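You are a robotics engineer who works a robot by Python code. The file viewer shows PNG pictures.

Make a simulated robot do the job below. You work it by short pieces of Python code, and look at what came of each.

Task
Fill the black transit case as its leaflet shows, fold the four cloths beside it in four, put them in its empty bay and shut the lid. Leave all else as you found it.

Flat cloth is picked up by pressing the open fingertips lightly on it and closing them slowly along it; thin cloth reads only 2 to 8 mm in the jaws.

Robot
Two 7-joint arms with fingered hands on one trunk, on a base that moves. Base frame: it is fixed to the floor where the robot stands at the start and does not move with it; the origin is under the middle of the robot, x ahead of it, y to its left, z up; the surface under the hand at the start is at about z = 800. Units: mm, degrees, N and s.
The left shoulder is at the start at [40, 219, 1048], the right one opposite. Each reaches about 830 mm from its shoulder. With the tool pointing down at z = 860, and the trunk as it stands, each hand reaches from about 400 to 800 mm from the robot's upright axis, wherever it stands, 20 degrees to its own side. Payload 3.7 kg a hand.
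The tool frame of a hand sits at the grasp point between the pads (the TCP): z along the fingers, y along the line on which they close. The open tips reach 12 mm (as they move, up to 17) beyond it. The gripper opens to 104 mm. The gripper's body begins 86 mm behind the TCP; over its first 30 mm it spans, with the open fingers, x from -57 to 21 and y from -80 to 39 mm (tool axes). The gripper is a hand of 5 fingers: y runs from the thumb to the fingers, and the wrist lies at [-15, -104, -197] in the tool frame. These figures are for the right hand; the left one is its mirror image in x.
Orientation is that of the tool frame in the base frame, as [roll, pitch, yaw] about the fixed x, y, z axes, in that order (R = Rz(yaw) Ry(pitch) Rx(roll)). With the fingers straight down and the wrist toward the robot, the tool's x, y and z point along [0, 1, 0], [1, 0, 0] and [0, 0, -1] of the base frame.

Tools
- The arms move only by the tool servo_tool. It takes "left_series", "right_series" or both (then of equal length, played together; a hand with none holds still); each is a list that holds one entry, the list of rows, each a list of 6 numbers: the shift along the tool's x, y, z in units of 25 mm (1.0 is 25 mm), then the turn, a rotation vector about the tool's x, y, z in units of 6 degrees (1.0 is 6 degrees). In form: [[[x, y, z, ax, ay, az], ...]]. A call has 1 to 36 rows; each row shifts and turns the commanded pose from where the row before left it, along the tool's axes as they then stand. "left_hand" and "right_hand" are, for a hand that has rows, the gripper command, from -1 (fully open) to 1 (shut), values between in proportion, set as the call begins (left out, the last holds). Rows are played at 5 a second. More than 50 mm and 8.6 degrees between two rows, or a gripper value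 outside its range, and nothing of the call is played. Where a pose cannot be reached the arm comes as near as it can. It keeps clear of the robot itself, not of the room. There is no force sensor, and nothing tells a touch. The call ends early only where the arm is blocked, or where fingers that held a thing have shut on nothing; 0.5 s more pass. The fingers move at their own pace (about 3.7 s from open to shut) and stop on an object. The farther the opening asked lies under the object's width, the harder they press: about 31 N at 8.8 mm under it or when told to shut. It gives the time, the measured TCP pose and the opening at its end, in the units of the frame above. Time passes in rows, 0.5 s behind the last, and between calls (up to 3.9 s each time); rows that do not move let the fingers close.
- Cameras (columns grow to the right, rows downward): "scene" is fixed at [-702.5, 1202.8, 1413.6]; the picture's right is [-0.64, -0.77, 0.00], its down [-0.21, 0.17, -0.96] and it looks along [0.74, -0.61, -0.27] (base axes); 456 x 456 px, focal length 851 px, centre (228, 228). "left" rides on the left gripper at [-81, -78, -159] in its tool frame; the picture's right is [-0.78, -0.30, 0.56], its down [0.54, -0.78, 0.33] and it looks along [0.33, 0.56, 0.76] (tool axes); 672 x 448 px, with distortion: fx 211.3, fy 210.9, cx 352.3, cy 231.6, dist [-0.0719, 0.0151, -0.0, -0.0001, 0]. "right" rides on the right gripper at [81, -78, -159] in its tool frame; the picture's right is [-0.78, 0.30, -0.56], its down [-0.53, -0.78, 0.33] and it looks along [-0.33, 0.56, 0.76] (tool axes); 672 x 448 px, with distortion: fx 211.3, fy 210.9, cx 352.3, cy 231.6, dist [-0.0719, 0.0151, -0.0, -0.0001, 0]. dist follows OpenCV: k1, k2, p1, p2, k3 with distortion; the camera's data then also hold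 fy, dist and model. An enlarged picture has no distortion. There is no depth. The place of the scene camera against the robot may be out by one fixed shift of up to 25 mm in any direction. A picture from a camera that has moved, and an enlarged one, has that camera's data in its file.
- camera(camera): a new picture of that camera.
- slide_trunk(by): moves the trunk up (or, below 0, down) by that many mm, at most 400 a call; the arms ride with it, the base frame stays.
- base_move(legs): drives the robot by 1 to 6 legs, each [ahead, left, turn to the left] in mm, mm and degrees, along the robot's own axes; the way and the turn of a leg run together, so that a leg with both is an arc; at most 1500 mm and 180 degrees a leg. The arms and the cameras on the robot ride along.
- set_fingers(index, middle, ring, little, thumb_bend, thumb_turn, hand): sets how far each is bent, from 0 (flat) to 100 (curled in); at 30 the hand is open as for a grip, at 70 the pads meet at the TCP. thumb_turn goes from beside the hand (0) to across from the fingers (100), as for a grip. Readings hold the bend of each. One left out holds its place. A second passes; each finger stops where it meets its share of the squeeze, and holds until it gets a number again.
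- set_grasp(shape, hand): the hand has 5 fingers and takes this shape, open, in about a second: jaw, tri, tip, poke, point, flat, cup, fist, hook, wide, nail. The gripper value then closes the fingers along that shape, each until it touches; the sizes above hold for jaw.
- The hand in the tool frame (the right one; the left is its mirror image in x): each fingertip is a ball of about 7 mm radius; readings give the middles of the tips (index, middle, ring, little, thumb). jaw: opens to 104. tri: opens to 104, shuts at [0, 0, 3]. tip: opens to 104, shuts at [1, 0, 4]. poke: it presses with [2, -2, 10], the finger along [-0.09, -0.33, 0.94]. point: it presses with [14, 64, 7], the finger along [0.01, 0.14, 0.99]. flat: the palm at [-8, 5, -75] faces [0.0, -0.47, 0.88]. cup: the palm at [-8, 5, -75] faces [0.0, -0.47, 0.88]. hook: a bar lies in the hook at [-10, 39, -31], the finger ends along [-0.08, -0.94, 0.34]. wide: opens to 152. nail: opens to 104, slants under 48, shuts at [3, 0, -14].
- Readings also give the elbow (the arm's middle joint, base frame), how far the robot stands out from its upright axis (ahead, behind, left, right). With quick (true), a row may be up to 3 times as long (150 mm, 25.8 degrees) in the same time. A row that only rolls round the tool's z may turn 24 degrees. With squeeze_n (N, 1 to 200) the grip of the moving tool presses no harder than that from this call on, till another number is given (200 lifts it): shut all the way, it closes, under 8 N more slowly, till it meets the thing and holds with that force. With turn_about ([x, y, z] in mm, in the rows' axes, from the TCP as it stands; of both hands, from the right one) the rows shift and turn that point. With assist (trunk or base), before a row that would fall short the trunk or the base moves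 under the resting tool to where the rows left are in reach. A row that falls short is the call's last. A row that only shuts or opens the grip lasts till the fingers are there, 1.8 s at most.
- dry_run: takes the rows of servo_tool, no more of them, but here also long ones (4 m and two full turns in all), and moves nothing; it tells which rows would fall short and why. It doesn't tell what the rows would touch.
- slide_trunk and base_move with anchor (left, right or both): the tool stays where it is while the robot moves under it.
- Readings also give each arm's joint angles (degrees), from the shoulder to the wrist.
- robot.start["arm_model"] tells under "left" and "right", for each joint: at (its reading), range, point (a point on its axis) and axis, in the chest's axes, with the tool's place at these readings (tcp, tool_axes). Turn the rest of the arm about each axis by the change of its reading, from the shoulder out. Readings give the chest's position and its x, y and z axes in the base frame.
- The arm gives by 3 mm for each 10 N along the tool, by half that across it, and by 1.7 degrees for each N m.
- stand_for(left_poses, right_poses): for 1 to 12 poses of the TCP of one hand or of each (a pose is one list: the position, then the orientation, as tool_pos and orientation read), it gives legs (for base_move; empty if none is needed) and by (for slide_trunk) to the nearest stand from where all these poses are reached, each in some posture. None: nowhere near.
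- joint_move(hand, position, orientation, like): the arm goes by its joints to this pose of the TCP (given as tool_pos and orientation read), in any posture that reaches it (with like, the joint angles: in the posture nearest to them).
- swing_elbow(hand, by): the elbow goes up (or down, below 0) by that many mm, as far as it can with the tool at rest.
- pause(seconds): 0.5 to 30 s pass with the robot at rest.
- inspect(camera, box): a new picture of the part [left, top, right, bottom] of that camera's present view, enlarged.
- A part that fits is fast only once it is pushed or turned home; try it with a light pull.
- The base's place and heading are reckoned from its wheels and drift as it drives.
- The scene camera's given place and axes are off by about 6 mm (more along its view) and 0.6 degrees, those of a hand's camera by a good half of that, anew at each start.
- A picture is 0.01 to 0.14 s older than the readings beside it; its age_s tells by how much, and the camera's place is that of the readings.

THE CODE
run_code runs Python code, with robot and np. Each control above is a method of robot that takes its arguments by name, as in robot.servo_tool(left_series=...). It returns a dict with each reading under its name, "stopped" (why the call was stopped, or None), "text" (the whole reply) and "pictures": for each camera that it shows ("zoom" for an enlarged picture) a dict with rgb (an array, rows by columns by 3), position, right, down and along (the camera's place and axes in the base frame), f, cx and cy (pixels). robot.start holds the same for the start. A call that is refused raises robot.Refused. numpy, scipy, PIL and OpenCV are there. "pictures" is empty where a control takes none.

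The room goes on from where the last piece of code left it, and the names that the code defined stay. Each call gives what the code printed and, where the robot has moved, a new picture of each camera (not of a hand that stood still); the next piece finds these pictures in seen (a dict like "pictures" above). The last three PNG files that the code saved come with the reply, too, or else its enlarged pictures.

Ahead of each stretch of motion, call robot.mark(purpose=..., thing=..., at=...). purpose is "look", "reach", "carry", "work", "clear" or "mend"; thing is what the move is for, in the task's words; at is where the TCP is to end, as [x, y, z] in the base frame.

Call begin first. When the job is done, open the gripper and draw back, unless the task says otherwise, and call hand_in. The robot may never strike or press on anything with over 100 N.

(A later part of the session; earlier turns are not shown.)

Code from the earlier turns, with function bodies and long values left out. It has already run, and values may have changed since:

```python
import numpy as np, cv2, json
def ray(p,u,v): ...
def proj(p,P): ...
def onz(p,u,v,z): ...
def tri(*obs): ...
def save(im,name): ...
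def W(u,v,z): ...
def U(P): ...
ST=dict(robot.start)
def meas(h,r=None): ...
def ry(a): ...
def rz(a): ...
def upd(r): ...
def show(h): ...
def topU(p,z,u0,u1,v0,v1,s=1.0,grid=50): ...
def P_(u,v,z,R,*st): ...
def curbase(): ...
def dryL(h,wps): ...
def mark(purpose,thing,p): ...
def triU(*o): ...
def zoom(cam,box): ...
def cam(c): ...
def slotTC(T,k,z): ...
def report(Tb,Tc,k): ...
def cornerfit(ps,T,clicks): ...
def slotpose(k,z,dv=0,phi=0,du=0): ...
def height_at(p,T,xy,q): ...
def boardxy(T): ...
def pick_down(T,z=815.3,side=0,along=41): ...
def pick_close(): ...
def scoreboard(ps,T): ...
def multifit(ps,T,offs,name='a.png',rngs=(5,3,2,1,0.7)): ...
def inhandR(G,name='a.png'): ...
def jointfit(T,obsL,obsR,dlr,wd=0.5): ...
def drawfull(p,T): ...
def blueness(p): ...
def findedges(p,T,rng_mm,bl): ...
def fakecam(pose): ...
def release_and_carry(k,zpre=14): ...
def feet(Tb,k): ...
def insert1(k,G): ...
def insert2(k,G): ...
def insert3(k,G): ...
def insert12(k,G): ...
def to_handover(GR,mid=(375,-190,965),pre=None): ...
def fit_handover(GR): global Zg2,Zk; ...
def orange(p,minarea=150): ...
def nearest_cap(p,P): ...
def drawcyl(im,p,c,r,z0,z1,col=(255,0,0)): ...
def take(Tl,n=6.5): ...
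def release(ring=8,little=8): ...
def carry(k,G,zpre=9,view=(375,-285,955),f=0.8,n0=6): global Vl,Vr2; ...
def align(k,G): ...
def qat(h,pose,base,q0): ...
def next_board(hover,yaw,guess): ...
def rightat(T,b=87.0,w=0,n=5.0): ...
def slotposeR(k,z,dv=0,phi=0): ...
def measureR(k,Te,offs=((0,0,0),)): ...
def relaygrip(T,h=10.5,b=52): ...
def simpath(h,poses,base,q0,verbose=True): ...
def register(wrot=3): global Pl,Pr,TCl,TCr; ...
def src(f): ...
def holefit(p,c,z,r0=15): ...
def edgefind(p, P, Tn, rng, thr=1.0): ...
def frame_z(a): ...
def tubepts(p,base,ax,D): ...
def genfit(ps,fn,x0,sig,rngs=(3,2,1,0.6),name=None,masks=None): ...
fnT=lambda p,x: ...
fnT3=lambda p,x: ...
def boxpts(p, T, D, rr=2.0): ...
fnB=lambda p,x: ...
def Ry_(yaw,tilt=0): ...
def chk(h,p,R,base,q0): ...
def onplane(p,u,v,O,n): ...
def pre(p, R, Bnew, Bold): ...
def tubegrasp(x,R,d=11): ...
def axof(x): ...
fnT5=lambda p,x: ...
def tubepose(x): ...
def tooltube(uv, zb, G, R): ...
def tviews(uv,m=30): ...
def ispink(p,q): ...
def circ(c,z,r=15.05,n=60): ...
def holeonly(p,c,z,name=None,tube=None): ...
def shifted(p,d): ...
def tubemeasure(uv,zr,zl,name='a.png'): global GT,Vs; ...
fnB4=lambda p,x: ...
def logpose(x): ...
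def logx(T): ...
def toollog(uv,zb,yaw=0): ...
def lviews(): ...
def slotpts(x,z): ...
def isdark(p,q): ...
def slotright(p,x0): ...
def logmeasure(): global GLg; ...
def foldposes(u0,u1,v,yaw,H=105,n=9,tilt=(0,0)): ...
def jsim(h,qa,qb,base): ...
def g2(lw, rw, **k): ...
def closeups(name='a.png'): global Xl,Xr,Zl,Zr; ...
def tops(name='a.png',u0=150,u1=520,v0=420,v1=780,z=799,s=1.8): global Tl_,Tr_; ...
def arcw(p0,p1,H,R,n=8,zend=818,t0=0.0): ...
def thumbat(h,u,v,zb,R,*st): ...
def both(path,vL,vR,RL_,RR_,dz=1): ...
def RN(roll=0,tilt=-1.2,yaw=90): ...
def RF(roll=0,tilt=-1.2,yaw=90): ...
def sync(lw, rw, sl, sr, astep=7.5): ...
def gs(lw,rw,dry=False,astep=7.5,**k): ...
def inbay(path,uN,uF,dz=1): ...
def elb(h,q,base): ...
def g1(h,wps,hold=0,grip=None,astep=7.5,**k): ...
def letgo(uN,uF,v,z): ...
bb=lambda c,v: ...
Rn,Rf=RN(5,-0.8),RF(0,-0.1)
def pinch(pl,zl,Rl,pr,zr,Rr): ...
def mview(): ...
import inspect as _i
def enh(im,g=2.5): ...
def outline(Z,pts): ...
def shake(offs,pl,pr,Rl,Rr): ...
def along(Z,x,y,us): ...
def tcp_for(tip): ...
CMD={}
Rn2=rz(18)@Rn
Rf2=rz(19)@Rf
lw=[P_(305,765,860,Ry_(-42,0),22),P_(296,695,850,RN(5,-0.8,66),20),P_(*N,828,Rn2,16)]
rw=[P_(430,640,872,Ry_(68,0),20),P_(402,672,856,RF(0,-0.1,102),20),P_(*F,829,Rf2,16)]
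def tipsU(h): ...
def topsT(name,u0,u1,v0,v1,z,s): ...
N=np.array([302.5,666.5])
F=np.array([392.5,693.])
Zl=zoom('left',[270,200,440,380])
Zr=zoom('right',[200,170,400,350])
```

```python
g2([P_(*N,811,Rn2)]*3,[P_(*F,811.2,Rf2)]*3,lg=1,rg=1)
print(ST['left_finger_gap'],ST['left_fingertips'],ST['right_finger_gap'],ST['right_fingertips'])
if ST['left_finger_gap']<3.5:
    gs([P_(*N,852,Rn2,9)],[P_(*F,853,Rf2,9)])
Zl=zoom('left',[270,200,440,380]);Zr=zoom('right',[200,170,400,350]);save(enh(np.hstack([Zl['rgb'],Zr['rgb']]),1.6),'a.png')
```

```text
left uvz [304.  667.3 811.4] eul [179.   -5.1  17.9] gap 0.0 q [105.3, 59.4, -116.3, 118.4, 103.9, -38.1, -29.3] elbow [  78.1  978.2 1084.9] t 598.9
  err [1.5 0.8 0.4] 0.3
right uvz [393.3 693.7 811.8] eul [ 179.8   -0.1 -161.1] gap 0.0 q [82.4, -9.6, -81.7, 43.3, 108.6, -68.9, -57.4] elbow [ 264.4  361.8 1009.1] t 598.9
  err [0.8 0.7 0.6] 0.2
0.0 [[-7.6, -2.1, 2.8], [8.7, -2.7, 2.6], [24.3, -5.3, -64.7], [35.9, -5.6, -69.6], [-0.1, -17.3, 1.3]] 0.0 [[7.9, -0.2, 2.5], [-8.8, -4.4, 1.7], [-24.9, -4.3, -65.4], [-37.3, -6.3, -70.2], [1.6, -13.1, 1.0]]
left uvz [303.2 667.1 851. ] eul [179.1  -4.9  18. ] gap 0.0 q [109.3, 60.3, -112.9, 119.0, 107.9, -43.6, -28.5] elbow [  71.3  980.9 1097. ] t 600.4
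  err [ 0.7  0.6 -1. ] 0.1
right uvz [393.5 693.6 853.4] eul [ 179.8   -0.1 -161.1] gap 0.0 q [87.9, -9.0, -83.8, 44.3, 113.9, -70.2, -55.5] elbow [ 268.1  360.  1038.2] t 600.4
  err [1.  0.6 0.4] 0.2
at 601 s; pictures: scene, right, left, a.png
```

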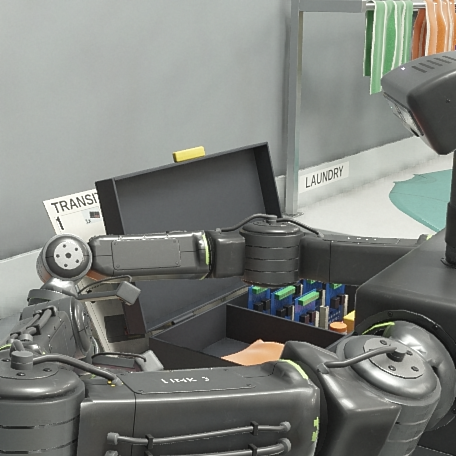

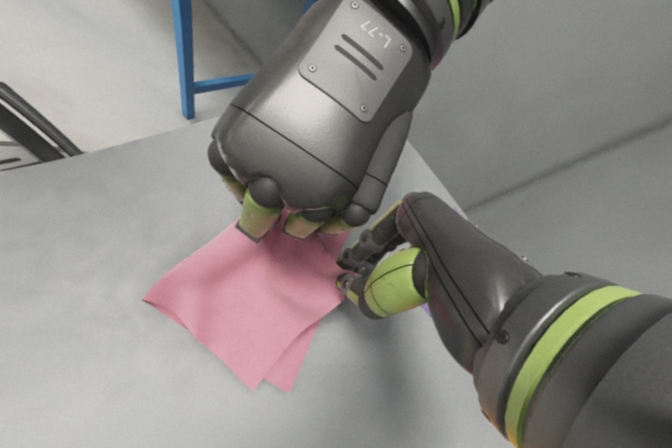

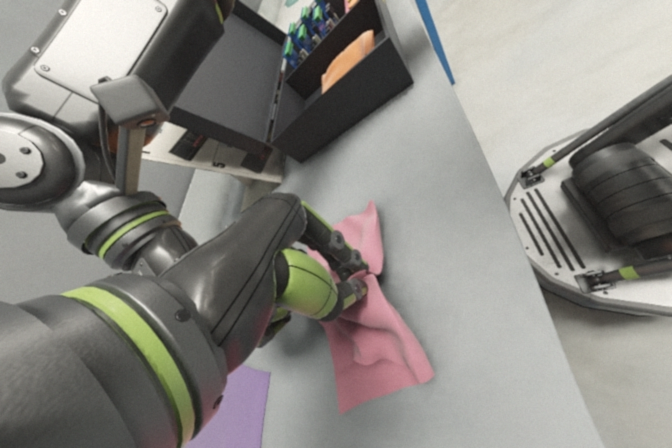

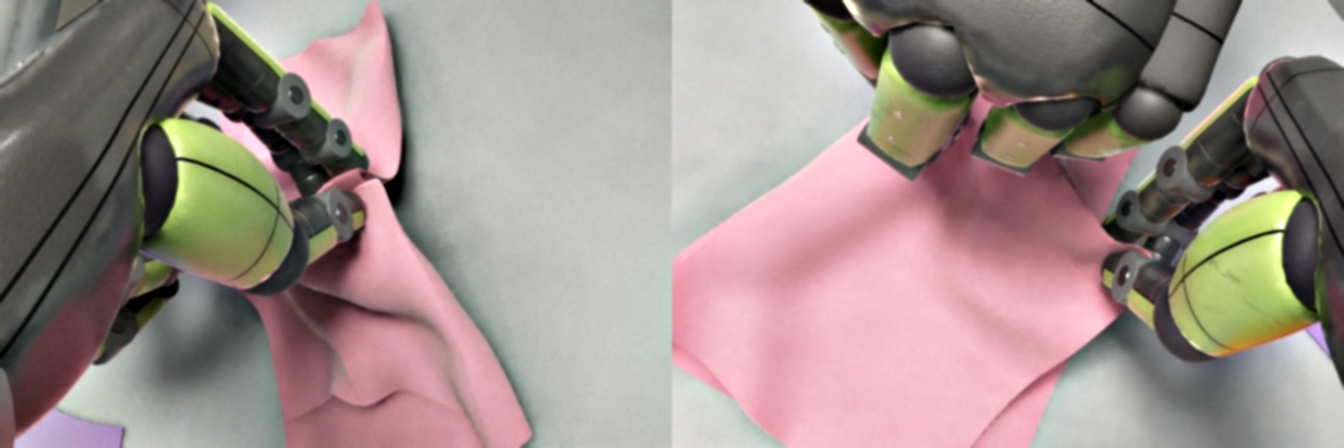

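```python
uN,uF=287,382
mark('carry','pink cloth',(uF,257,858))
lw=[P_(302,664,900,Rn2,18),P_(300,655,955,rz(15)@Rn,22),P_(294,590,986,rz(7)@Rn,28),P_(uN,490,985,Rn,30)]
rw=[P_(392.5,690.5,901,Rf2,18),P_(391.5,679,956,rz(15)@Rf,22),P_(388,601.5,987,rz(7)@Rf,28),P_(uF,490,986,Rf,30)]
gs(lw,rw,dry=True)
gs(lw,rw,hold=2)
Zl=zoom('left',[290,150,500,380]);Zr=zoom('right',[150,170,400,400]);save(enh(np.hstack([Zl['rgb'],Zr['rgb']]),1.6),'a.png')
```

```text
13 every row is in reach
left uvz [287.7 490.2 984.9] eul [179.1  -4.8   0. ] gap 0.0 q [119.1, 30.4, -99.3, 107.1, 126.7, -51.8, -26.3] elbow [ 164.1  865.  1181.1] t 604.1
  err [ 0.7  0.2 -0.1] 0.2
right uvz [382.3 489.9 986.1] eul [179.7   0.2 179.9] gap 0.0 q [102.9, 31.5, -83.2, 88.1, 117.3, -70.1, -27.6] elbow [ 249.   138.9 1111.2] t 604.1
  err [ 0.3 -0.1  0.1] 0.3
at 604 s; pictures: scene, right, left, a.png
```

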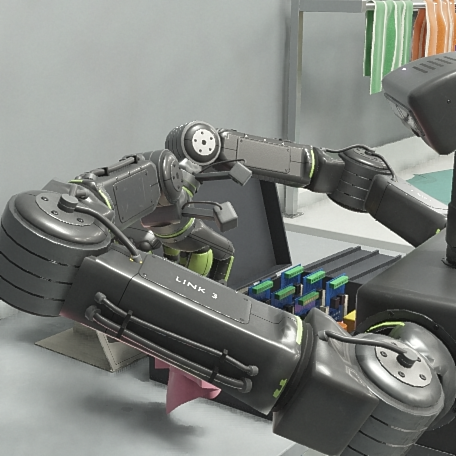

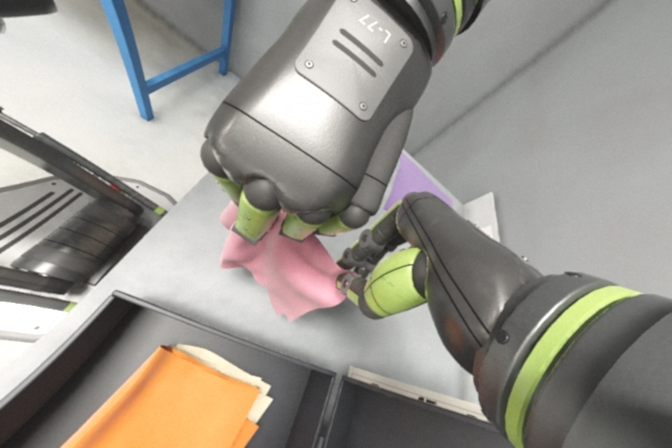

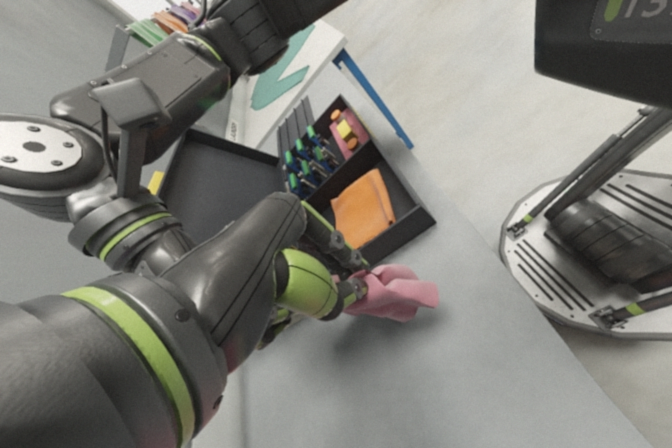

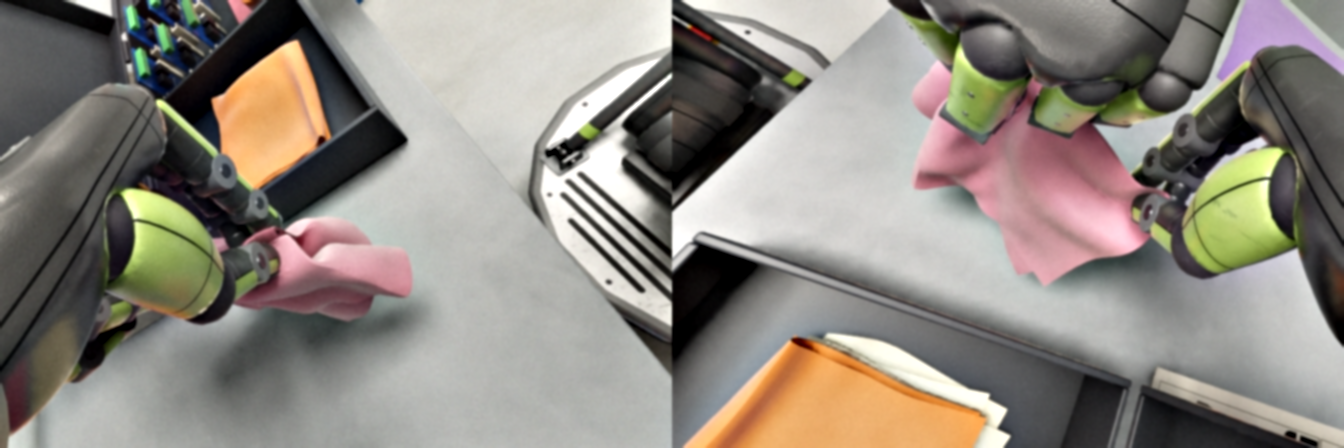

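```python
Zs=zoom('scene',[130,330,250,440]);save(Zs['rgb'],'b.png')
Zl=zoom('left',[335,245,450,335]);Zr=zoom('right',[205,190,355,335]);save(enh(np.hstack([Zl['rgb'],Zr['rgb']]),2),'a.png')
```

```text
at 605 s; pictures: b.png, a.png
```

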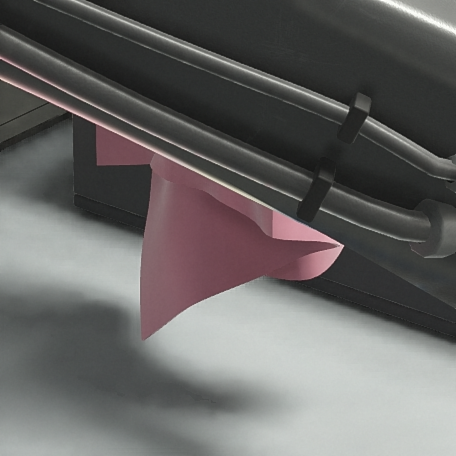

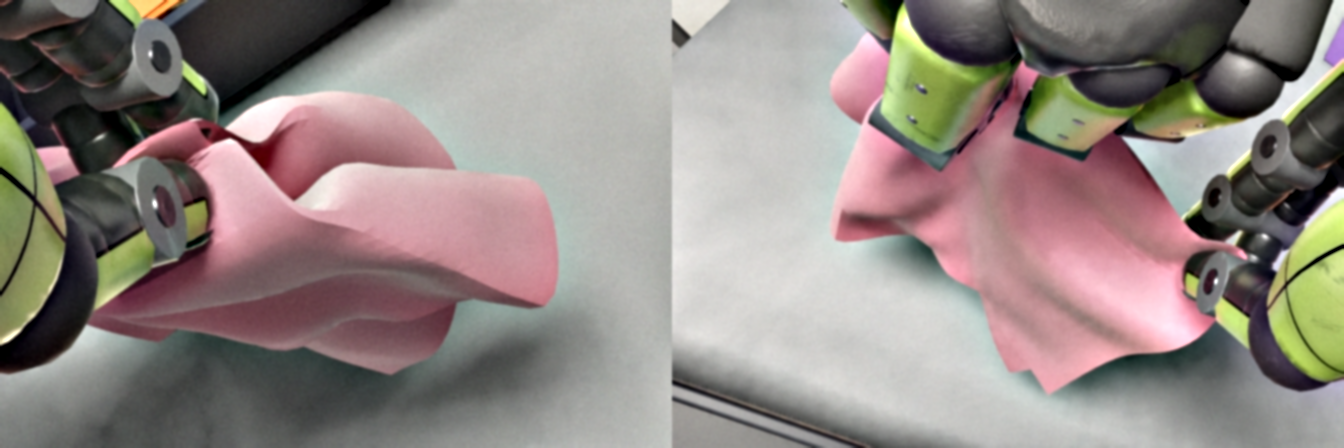

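```python
def alongv(Z,x,y,vs,off=np.array([-8,8,5])):
    o,d=ray(Z,x,y);o=U(o)+off;d=U(d*1000)/1000
    return [ (o+d*(v-o[1])/d[1]).round() for v in vs]
for n,p in [('low',(143,340)),('nose',(343,246)),('c2',(97,165)),('c3',(150,165)),('c4',(272,237))]:
    print(n,alongv(Zs,*p,(470,490,510,530)))
def alongz(Z,x,y,zs):
    return [U(onz(Z,x,y,z)).round() for z in zs]
print('R C',alongz(Zr,378,393,(840,860,880)),'R D',alongz(Zr,338,372,(840,860,880)),'R nose',alongz(Zr,163,240,(840,860,880)),'R roll',alongz(Zr,160,90,(840,860,880)))
print('L tip',alongz(Zl,547,305,(840,860,880)),'L 2',alongz(Zl,392,373,(820,840,860,880)),'L 3',alongz(Zl,160,340,(820,840,860,880)))
```

```text
low [array([362., 470., 798.]), array([345., 490., 812.]), array([327., 510., 826.]), array([310., 530., 840.])]
nose [array([263., 470., 868.]), array([247., 490., 881.]), array([232., 510., 894.]), array([217., 530., 906.])]
c2 [array([384., 470., 867.]), array([366., 490., 880.]), array([348., 510., 892.]), array([330., 530., 905.])]
c3 [array([357., 470., 875.]), array([339., 490., 887.]), array([322., 510., 900.]), array([305., 530., 912.])]
c4 [array([296., 470., 862.]), array([280., 490., 875.]), array([265., 510., 887.]), array([249., 530., 900.])]
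R C [array([397., 451., 840.]), array([391., 449., 860.]), array([384., 446., 880.])] R D [array([376., 453., 840.]), array([371., 450., 860.]), array([366., 447., 880.])] R nose [array([285., 471., 840.]), array([286., 467., 860.]), array([287., 463., 880.])] R roll [array([247., 526., 840.]), array([251., 518., 860.]), array([254., 511., 880.])]
L tip [array([275., 526., 840.]), array([270., 529., 860.]), array([264., 532., 880.])] L 2 [array([334., 521., 820.]), array([325., 524., 840.]), array([316., 528., 860.]), array([307., 531., 880.])] L 3 [array([413., 479., 820.]), array([399., 485., 840.]), array([385., 491., 860.]), array([371., 497., 880.])]
at 605 s; pictures: none, as the robot has not moved
```

```python
mark('look','pink cloth',U(meas('left')[0]))
r=upd(robot.swing_elbow(hand='left',by=110));print(r['stopped']);show('left')
Zs=zoom('scene',[115,270,265,420]);save(enh(Zs['rgb'],2),'b.png')
Zl=zoom('left',[335,245,450,335]);Zr=zoom('right',[205,190,355,335])
def mk(Z,pts):
    im=enh(Z['rgb'],2).copy()
    for n,p in pts.items():
        q=proj(Z,W(*p));cv2.circle(im,(int(q[0]),int(q[1])),5,(0,0,255),1);cv2.putText(im,n,(int(q[0])+6,int(q[1])),0,0.5,(0,0,255),1)
    return im
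pts={'A':(322,522,835),'D?':(322,460,835),'B':(380,488,865),'K0':(265,525,880)}
save(np.hstack([mk(Zl,pts),mk(Zr,pts)]),'a.png')
```

```text
None
left uvz [288.7 489.8 984.4] eul [179.3  -5.    0.2] gap 0.0 q [140.0, 22.5, -125.6, 107.0, 158.6, -38.2, -50.5] elbow [ 119.7  823.6 1268. ] t 606.6
at 607 s; pictures: scene, b.png, a.png
```

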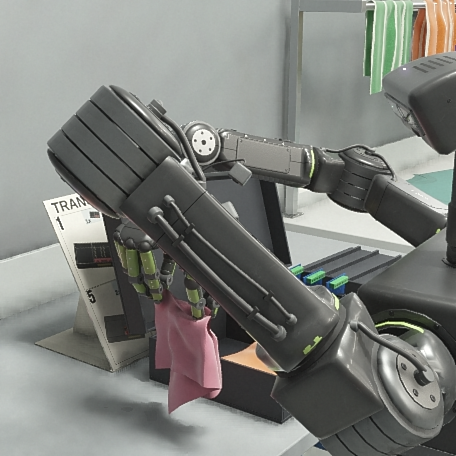

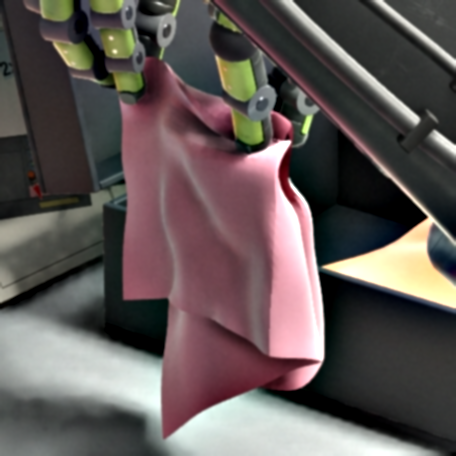

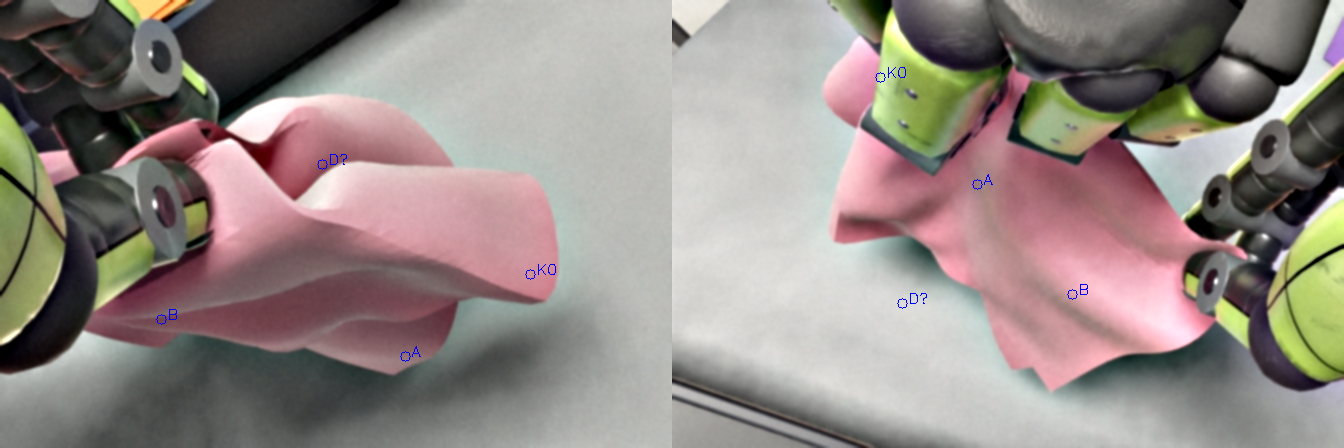

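```python
Z1=zoom('scene',[135,280,205,350]);Z2=zoom('scene',[145,345,230,420]);Z3=zoom('right',[310,255,370,310]);Z4=zoom('right',[255,275,325,330])
save(enh(np.hstack([Z1['rgb'],Z2['rgb']]),2.5),'a.png');save(enh(np.hstack([Z3['rgb'],Z4['rgb']]),2.5),'b.png')
```

```text
at 607 s; pictures: a.png, b.png
```

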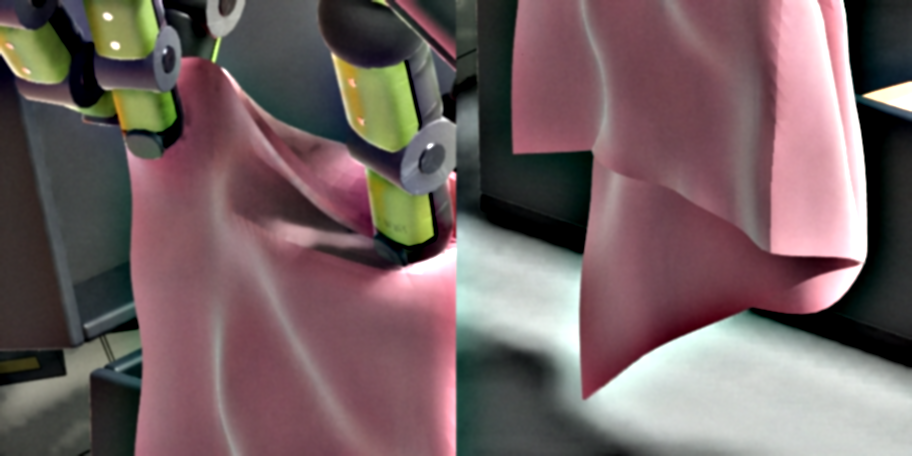

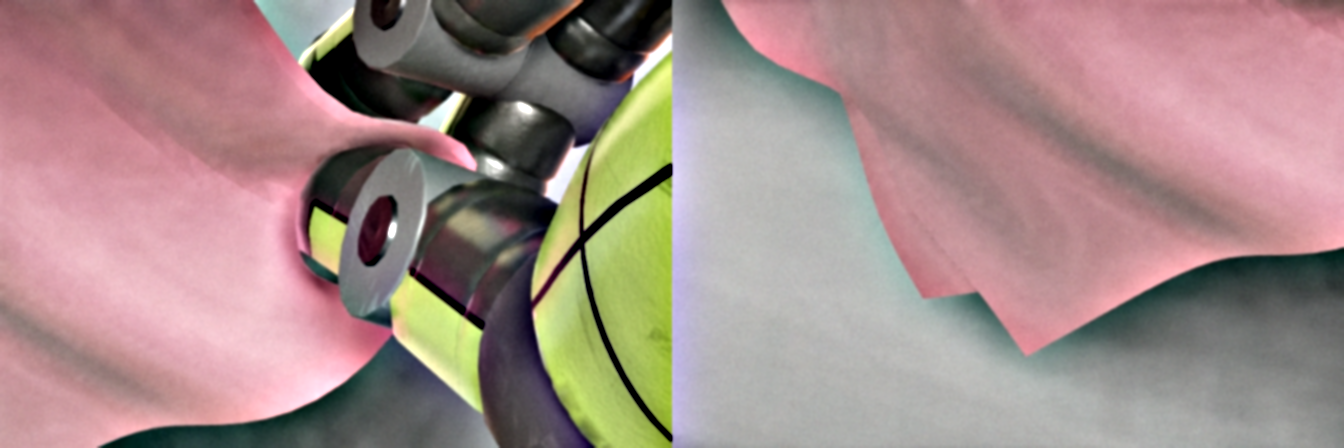

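```python
CMD['left']=meas('left')
Rn3=RN(22,-0.8)
lw=[P_(292,490,1010,Rn3,8)];rw=[P_(379,490,973,Rf,8)]
gs(lw,rw,dry=True)
mark('mend','pink cloth',(292,490,1010))
gs(lw,rw,hold=3)
Zs=zoom('scene',[115,270,265,420]);Zr=zoom('right',[185,170,365,345]);save(enh(np.hstack([Zs['rgb'],np.pad(Zr['rgb'],((0,8),(0,0),(0,0)))]),2),'b.png')
```

```text
4 every row is in reach
left uvz [ 292.   490.5 1008.5] eul [179.1 -21.8  -0.4] gap 0.0 q [145.0, 26.8, -122.2, 116.8, 136.1, -28.2, -36.3] elbow [  91.5  842.8 1278.7] t 608.1
  err [ 0.   0.5 -1.5] 0.5
right uvz [379.5 488.8 973.9] eul [179.7  -0.  179.8] gap 0.0 q [101.7, 32.2, -83.8, 89.7, 116.5, -68.8, -27.2] elbow [ 249.3  135.6 1106. ] t 608.1
  err [ 0.5 -1.2  0.9] 0.3
at 608 s; pictures: scene, right, left, b.png
```

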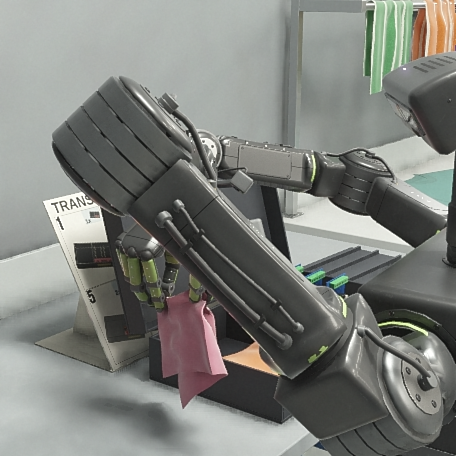

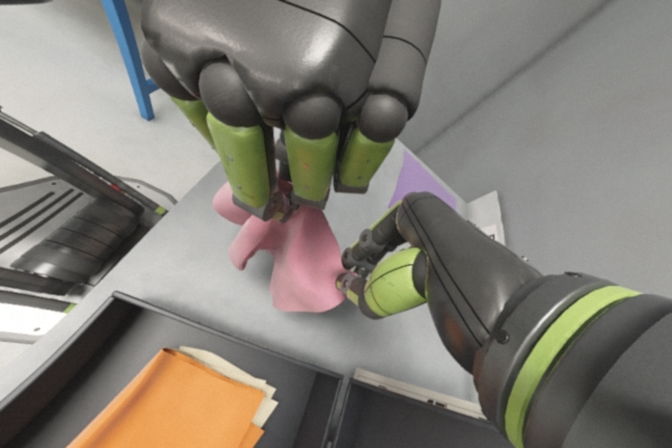

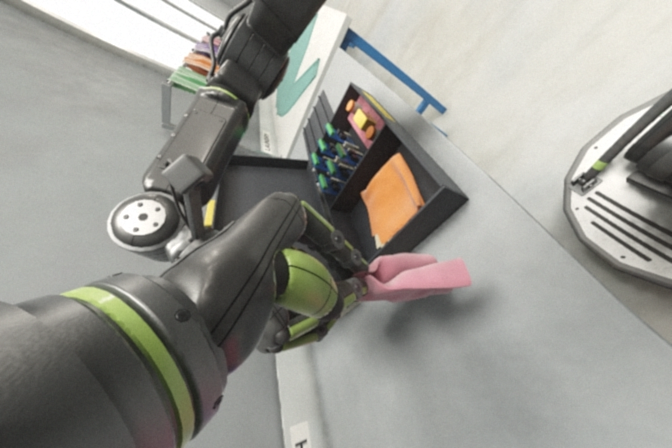

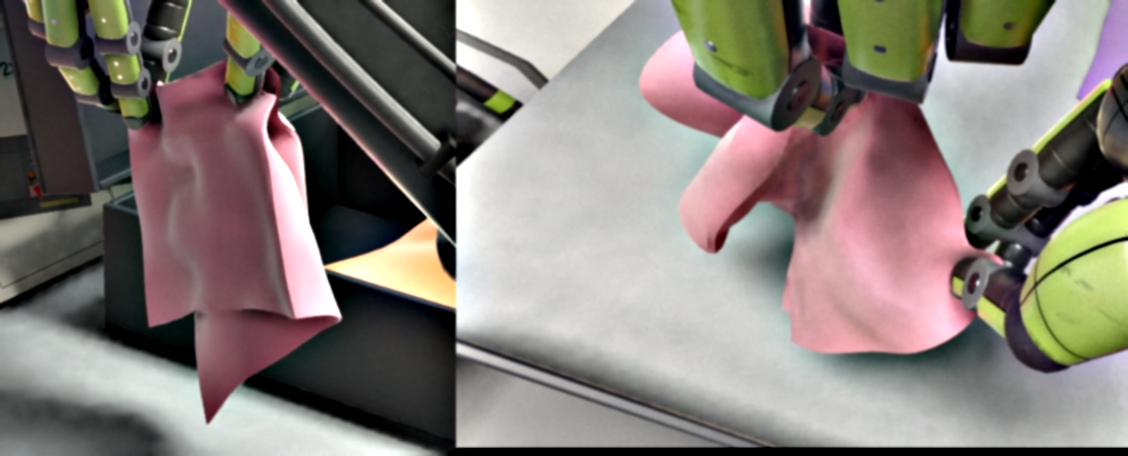

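```python
RLk=RN(-35,0,10);RRk=Ry_(8,0)@ry(50)
lw=[P_(292,490,1010,Rn3)]*3+[P_(292,500,1015,RN(15,0,85),14),P_(310,555,1030,RN(-8,0,55),22),P_(350,620,1040,RLk,22)]
rw=[P_(379,490,973,Rf)]*3+[P_(392,478,992,Rf,14),P_(392,420,995,Ry_(62,0)@ry(15),22),P_(350,440,965,RRk,22)]
gs(lw,rw,dry=True)
```

```text
20 every row is in reach
at 609 s; pictures: scene
```

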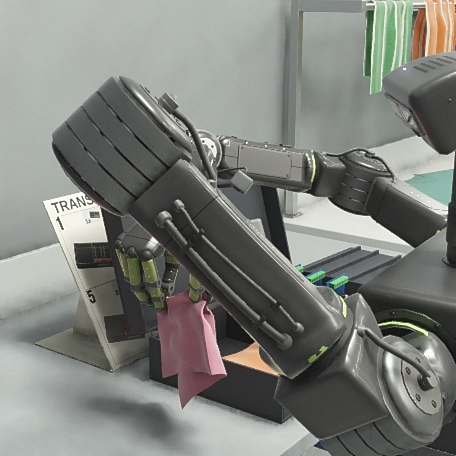

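```python
mark('mend','pink cloth',(350,440,965))
gs(lw,rw,rg=-0.45,hold=3)
Zs=zoom('scene',[30,240,230,440]);save(enh(Zs['rgb'],2),'b.png')
a=cam('left');b=cam('right');save(np.hstack([a['rgb'],b['rgb']]),'a.png')
```

```text
left uvz [ 350.1  620.4 1040.5] eul [179.8  35.   79.6] gap 0.0 q [139.6, 53.2, -123.7, 111.9, 121.7, -38.8, 44.8] elbow [  47.6  956.  1194. ] t 615.2
  err [0.1 0.4 0.5] 0.3
right uvz [350.6 440.8 964.6] eul [179.8 -50.   98.4] gap 73.6 q [101.9, 63.9, -96.4, 127.5, 74.1, -33.9, 89.7] elbow [ 141.5    1.7 1076.9] t 615.2
  err [ 0.6  0.8 -0.4] 0.3
at 616 s; pictures: scene, right, left, b.png, a.png
```

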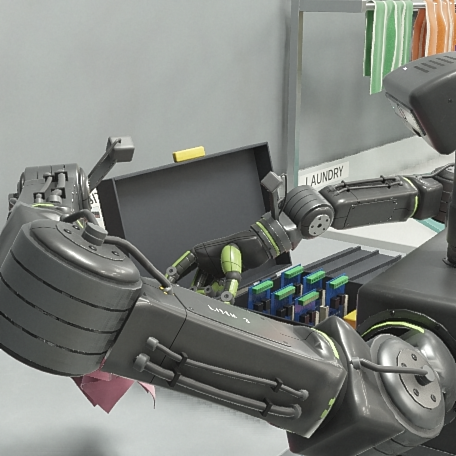

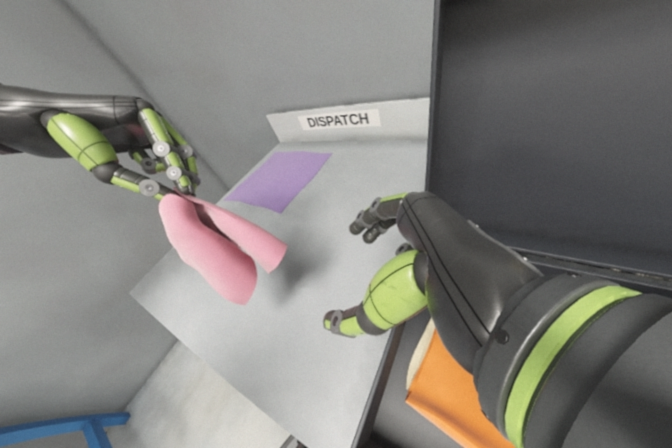

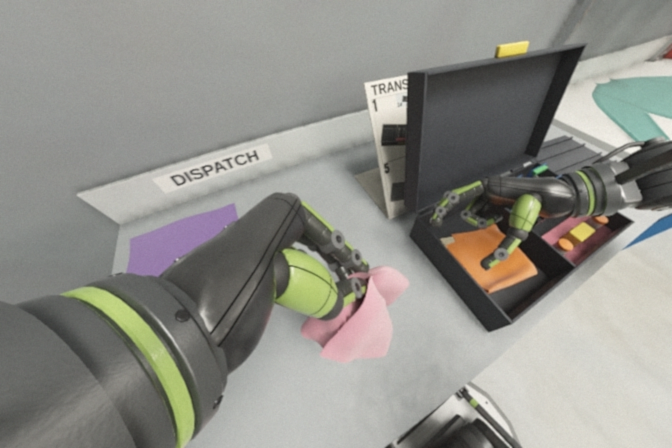

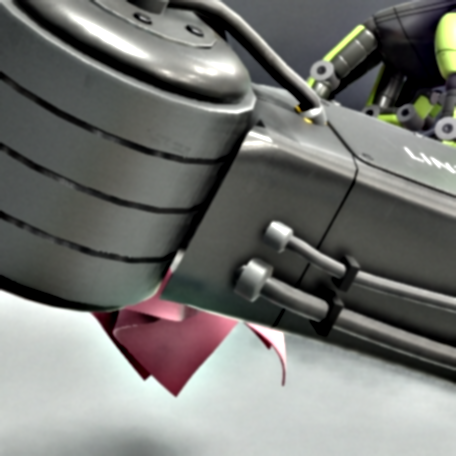

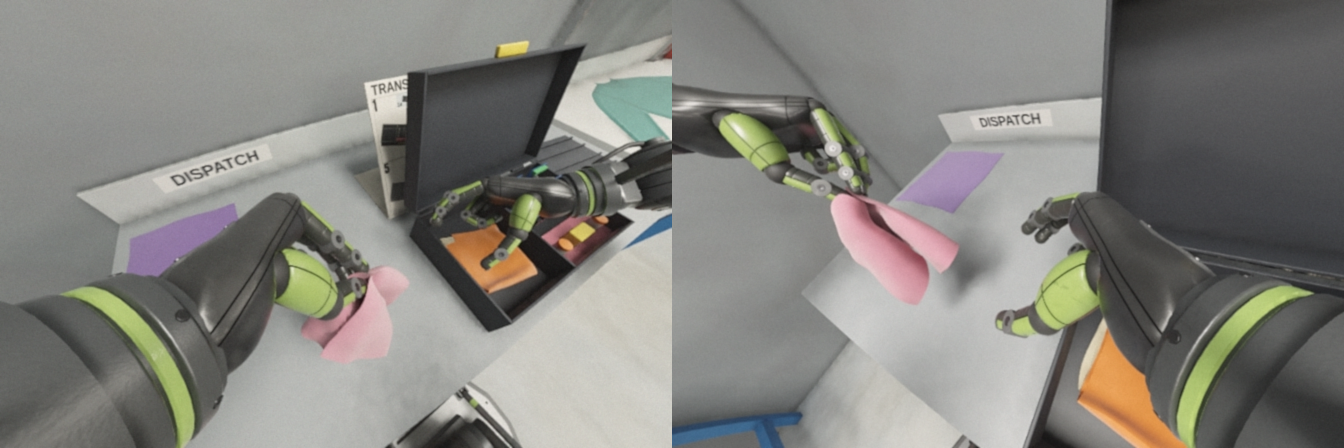

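```python
Zl=zoom('left',[285,250,425,375]);Zr=zoom('right',[145,180,305,315]);save(enh(np.hstack([Zl['rgb'],Zr['rgb']]),2),'a.png')
Zs=zoom('scene',[60,350,170,430]);save(enh(Zs['rgb'],2),'b.png')
```

```text
at 616 s; pictures: a.png, b.png
```

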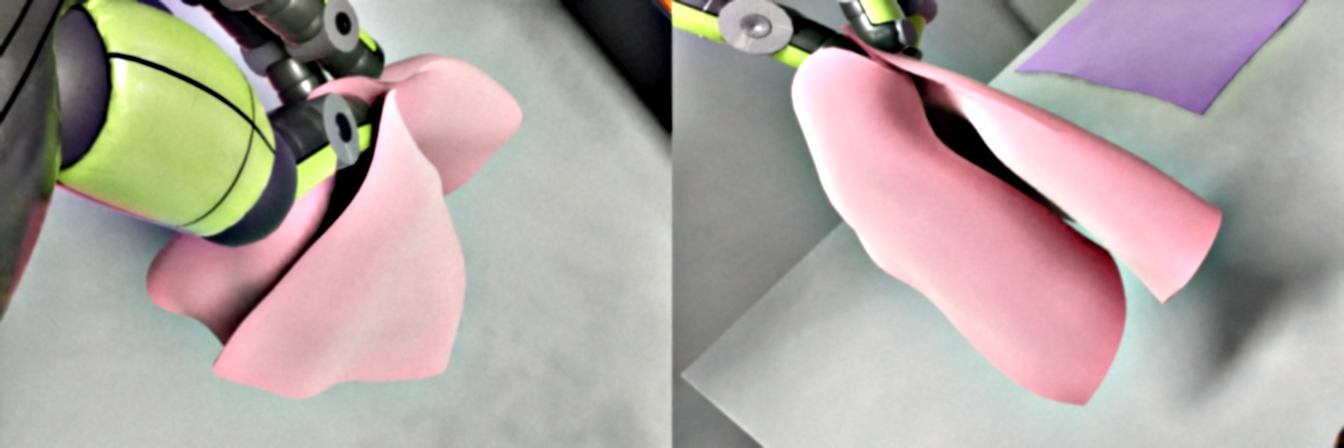

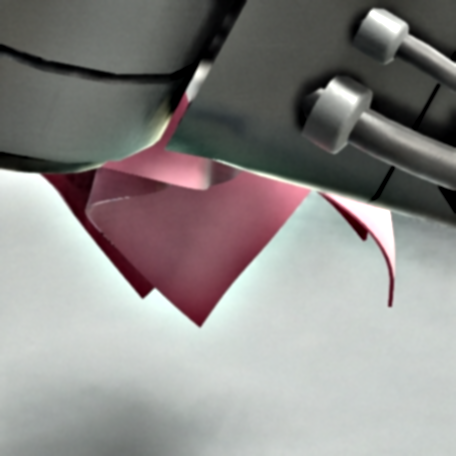

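```python
print('K0',triU((Zl,445,373),(Zr,413,404)))
print('K1',triU((Zl,521,118),(Zr,550,215)),triU((Zl,521,118),(Zr,493,302)),triU((Zl,445,195),(Zr,493,302)))
def match(Za,pa,Zb,poly):
    poly=np.array(poly,float);D=np.vstack([np.linspace(poly[i],poly[i+1],20,endpoint=False) for i in range(len(poly)-1)])
    best=min(((tri((Za,*pa),(Zb,a,b)),a,b) for a,b in D),key=lambda t:np.max(t[0][1]))
    return U(best[0][0]).round(),best[0][1][0],round(best[1]),round(best[2])
nearL=[(392,90),(440,190),(466,280),(445,373),(340,382),(300,398),(213,370),(330,225)]
for p in [(413,404),(440,360),(454,300),(440,255),(370,385),(310,350),(250,290),(205,260),(125,90)]: print(p,match(Zr,p,Zl,nearL))
farL=[(385,68),(435,54),(480,70),(521,110),(515,135),(480,165),(445,195)]
for p in [(550,215),(530,265),(493,302)]: print(p,match(Zr,p,Zl,farL))
for n,p in [('thin',(390,305)),('thin2',(392,215)),('low',(200,327)),('low2',(143,298))]:
    print(n,alongv(Zs,*p,(560,590,620,650)))
```

```text
K0 (array([281.6, 606.3, 878.8]), [2.6, 2.6])
K1 (array([349.5, 540. , 945.5]), [12.4, 12.4]) (array([331. , 542.7, 942.8]), [6.4, 6.4]) (array([332.6, 575.6, 907.5]), [0.2, 0.2])
(413, 404) (array([284., 617., 868.]), 0.1, 414, 376)
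(440, 360) (array([311., 672., 815.]), 0.1, 274, 390)
(454, 300) (array([340., 664., 843.]), 0.0, 260, 312)
(440, 255) (array([344., 627., 903.]), 0.1, 324, 232)
(370, 385) (array([282., 616., 897.]), 0.1, 424, 375)
(310, 350) (array([283., 623., 927.]), 0.1, 414, 376)
(250, 290) (array([290., 608., 974.]), 0.1, 459, 313)
(205, 260) (array([292., 656., 967.]), 0.0, 316, 392)
(125, 90) (array([ 317.,  611., 1044.]), 0.1, 426, 160)
(550, 215) (array([365., 546., 941.]), 0.1, 473, 68)
(530, 265) (array([343., 540., 940.]), 0.0, 517, 106)
(493, 302) (array([333., 575., 908.]), 0.3, 447, 194)
thin [array([308., 560., 863.]), array([281., 590., 884.]), array([254., 620., 905.]), array([227., 650., 926.])]
thin2 [array([306., 560., 896.]), array([279., 590., 916.]), array([252., 620., 936.]), array([225., 650., 956.])]
low [array([397., 560., 826.]), array([366., 590., 849.]), array([336., 620., 872.]), array([305., 650., 894.])]
low2 [array([424., 560., 829.]), array([393., 590., 851.]), array([361., 620., 874.]), array([330., 650., 897.])]
at 616 s; pictures: none, as the robot has not moved
```

```python
mark('look','pink cloth',U(meas('left')[0]))
r=upd(robot.swing_elbow(hand='left',by=130));print(r['stopped']);show('left');CMD['left']=meas('left')
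Zs=zoom('scene',[30,255,200,425]);save(enh(Zs['rgb'],2),'b.png')
```

```text
None
left uvz [ 349.7  620.2 1040.1] eul [179.9  34.9  79.8] gap 0.0 q [153.7, 44.2, -144.3, 111.9, 144.3, -28.6, 27.9] elbow [  28.2  922.7 1251. ] t 616.8
at 617 s; pictures: scene, b.png
```

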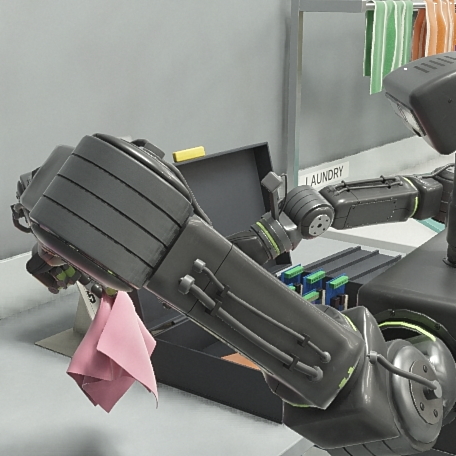

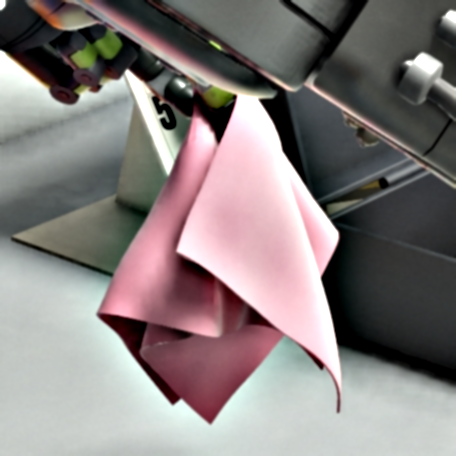

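```python
RRc=Ry_(30,0)@ry(72)
Lp=np.array([385,635,1115.]);dA=np.array([282,603,880.])-np.array([350,620,1040.])
Ap=Lp+dA+[0,0,14];print(Ap)
pre=Ap-75*RRc[:,2]
lw=[P_(*Lp,RLk,18)];rw=[P_(*pre,RRc,18)]
gs(lw,rw,dry=True)
dryL('right',[P_(*pre,RRc),P_(*Ap,RRc)])
q=chk('right',Ap,RRc,curbase(),ST['right_joint angles']);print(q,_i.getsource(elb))
```

```text
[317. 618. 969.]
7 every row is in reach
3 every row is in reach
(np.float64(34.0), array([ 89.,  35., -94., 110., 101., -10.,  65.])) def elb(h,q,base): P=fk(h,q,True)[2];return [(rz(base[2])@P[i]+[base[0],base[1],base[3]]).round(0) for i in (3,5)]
at 618 s; pictures: scene
```

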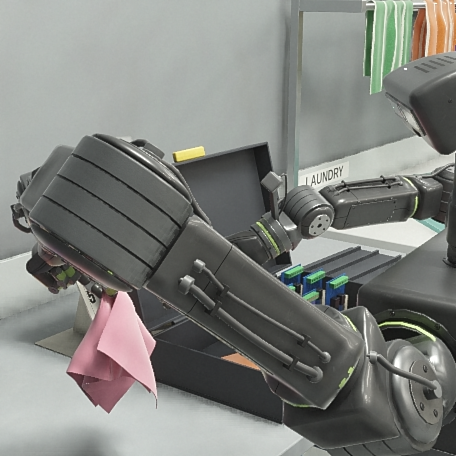

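```python
RRc=Ry_(4,0)@ry(70)
Lp=np.array([400,635,1105.]);Ap=Lp+dA+[0,0,14];pre=Ap-72*RRc[:,2]+[-4,0,-10];print(Ap,pre)
lw=[P_(*Lp,RLk,14)];rw=[P_(*pre,RRc,18)]
gs(lw,rw,dry=True)
mark('mend','pink cloth',Ap)
gs(lw,rw,rg=-0.1,hold=4)
a=cam('left');b=cam('right');save(np.hstack([a['rgb'],b['rgb']]),'a.png')
Zs=zoom('scene',[0,220,200,420]);save(enh(Zs['rgb'],2),'b.png')
```

```text
[332. 618. 959.] [332.7 550.5 973.6]
7 every row is in reach
left uvz [ 400.5  635.5 1105.3] eul [179.9  34.9  79.8] gap 0.0 q [142.9, 43.9, -126.4, 92.7, 140.4, -46.1, 29.1] elbow [  64.   921.8 1230.2] t 619.8
  err [0.5 0.5 0.3] 0.2
right uvz [333.5 550.7 973.9] eul [-179.1  -70.2   92.9] gap 56.0 q [79.3, 47.8, -82.1, 130.9, 27.9, -37.7, 137.8] elbow [ 207.1   61.6 1006.1] t 619.8
  err [0.8 0.2 0.3] 0.4
at 620 s; pictures: scene, right, left, a.png, b.png
```

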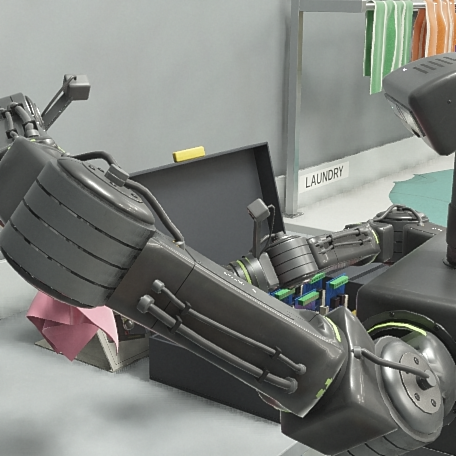

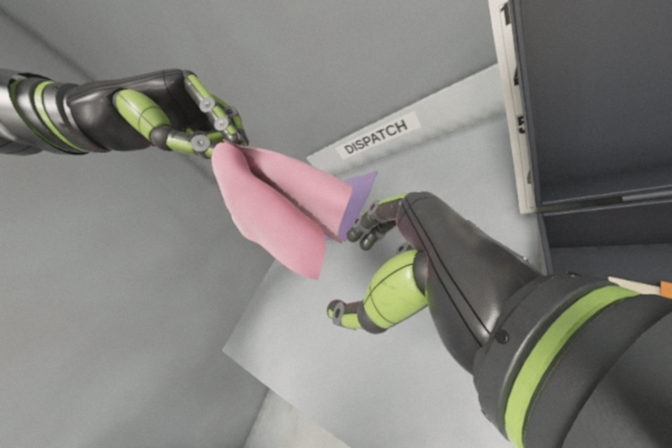

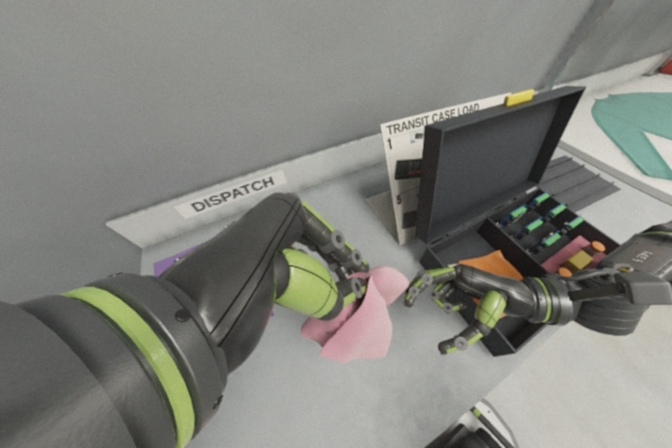

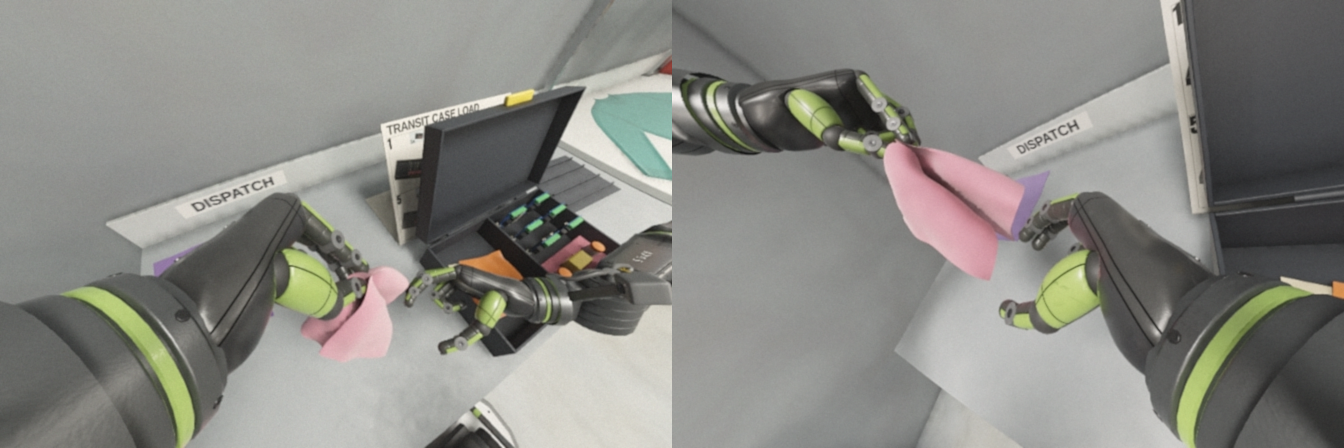

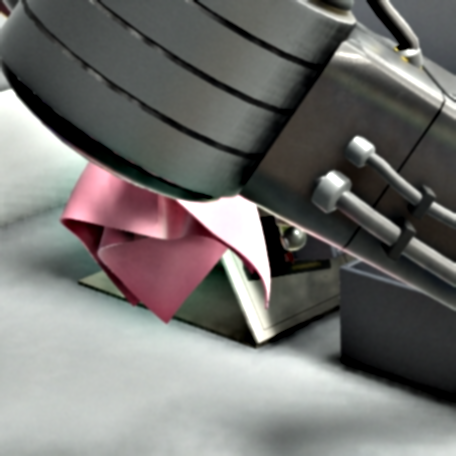

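```python
Zr0=dict(Zr);Zl0=dict(Zl)
Zr=zoom('right',[260,200,380,320]);Zl=zoom('left',[340,300,420,380]);Zs=zoom('scene',[80,300,140,370])
save(enh(np.hstack([Zl['rgb'],Zr['rgb']]),2),'a.png');save(enh(Zs['rgb'],2),'b.png')
```

```text
at 621 s; pictures: a.png, b.png
```

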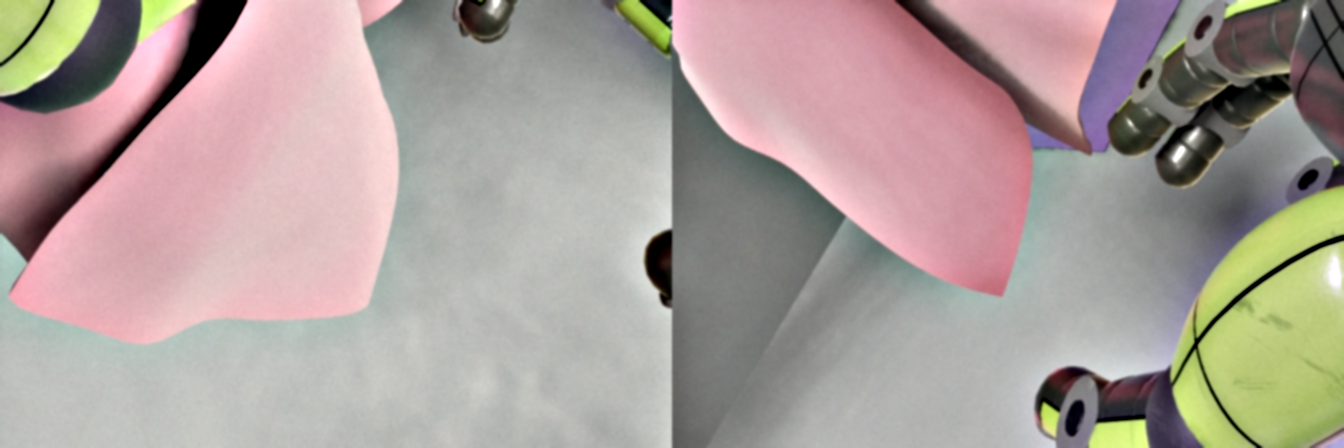

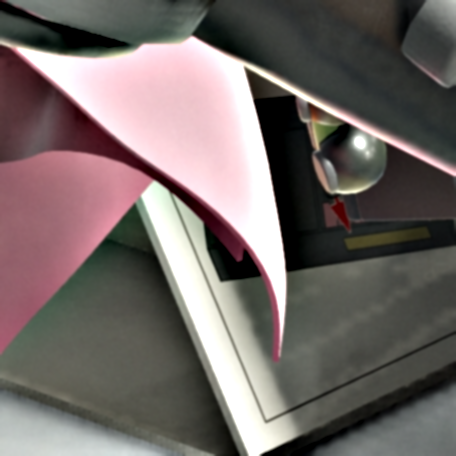

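```python
sh=W(*(U(meas('left')[0])-np.array([350.1,620.4,1040.5])))
Z0=dict(Zr0);Z0['position']=Zr0['position']+sh
print('RR',triU((Z0,413,404),(Zr,331,296)),'RL',triU((Zl,367,308),(Zr,331,296)))
T=tipsU('right');print(T)
# fingertip seen in scene zoom at (352,158)
o,d=ray(Zs,352,158)
for t in T:
    X=W(*t);print(U((X-o)-d*((X-o)@d)))
Zc=dict(Zs);X=W(*T[1]);off=(X-o)-d*((X-o)@d)
for k in range(3):
    X=W(*T[k]);off=(X-o)-d*((X-o)@d);Zc['position']=Zs['position']+off
    print(k,triU((Zc,278,360),(Zr,331,296)))
```

```text
RR (array([334. , 625.7, 941.3]), [1.6, 1.6]) RL (array([330. , 621.3, 946.9]), [1.4, 1.4])
[array([368.4, 560. , 980.2]), array([369.9, 553.9, 964.4]), array([296.8, 550.7, 972.9])]
[11.9  6.8  8.1]
[ 6.4  8.1 -3.6]
[-36.2 -27.1 -13.1]
0 (array([332.8, 613.6, 958.7]), [6.6, 6.6])
1 (array([330.7, 617. , 951.1]), [1.1, 1.1])
2 (array([306.1, 586.5, 955.4]), [22.0, 22.0])
at 621 s; pictures: none, as the robot has not moved
```

```python
Ap=np.array([331,621,957.])-3*RRc[:,2]
g1('right',[P_(*(Ap-35*RRc[:,2]+[-2,0,-5]),RRc,12),P_(*Ap,RRc,9)],grip=0.25,hold=2)
Zr=zoom('right',[290,200,410,320]);Zl=zoom('left',[340,290,430,380]);Zs=zoom('scene',[80,300,150,370])
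save(enh(np.hstack([Zl['rgb'],Zr['rgb']]),2),'a.png');save(enh(Zs['rgb'],2),'b.png')
```

```text
right uvz [332.  617.6 957.9] eul [-179.5  -70.1   93.3] gap 38.5 q [75.6, 33.6, -81.9, 125.2, 20.4, -45.4, 140.9] elbow [244.3 127.8 981.1] t 623.2
  err [ 0.8 -0.6 -0.1] 0.3
at 623 s; pictures: scene, right, a.png, b.png
```

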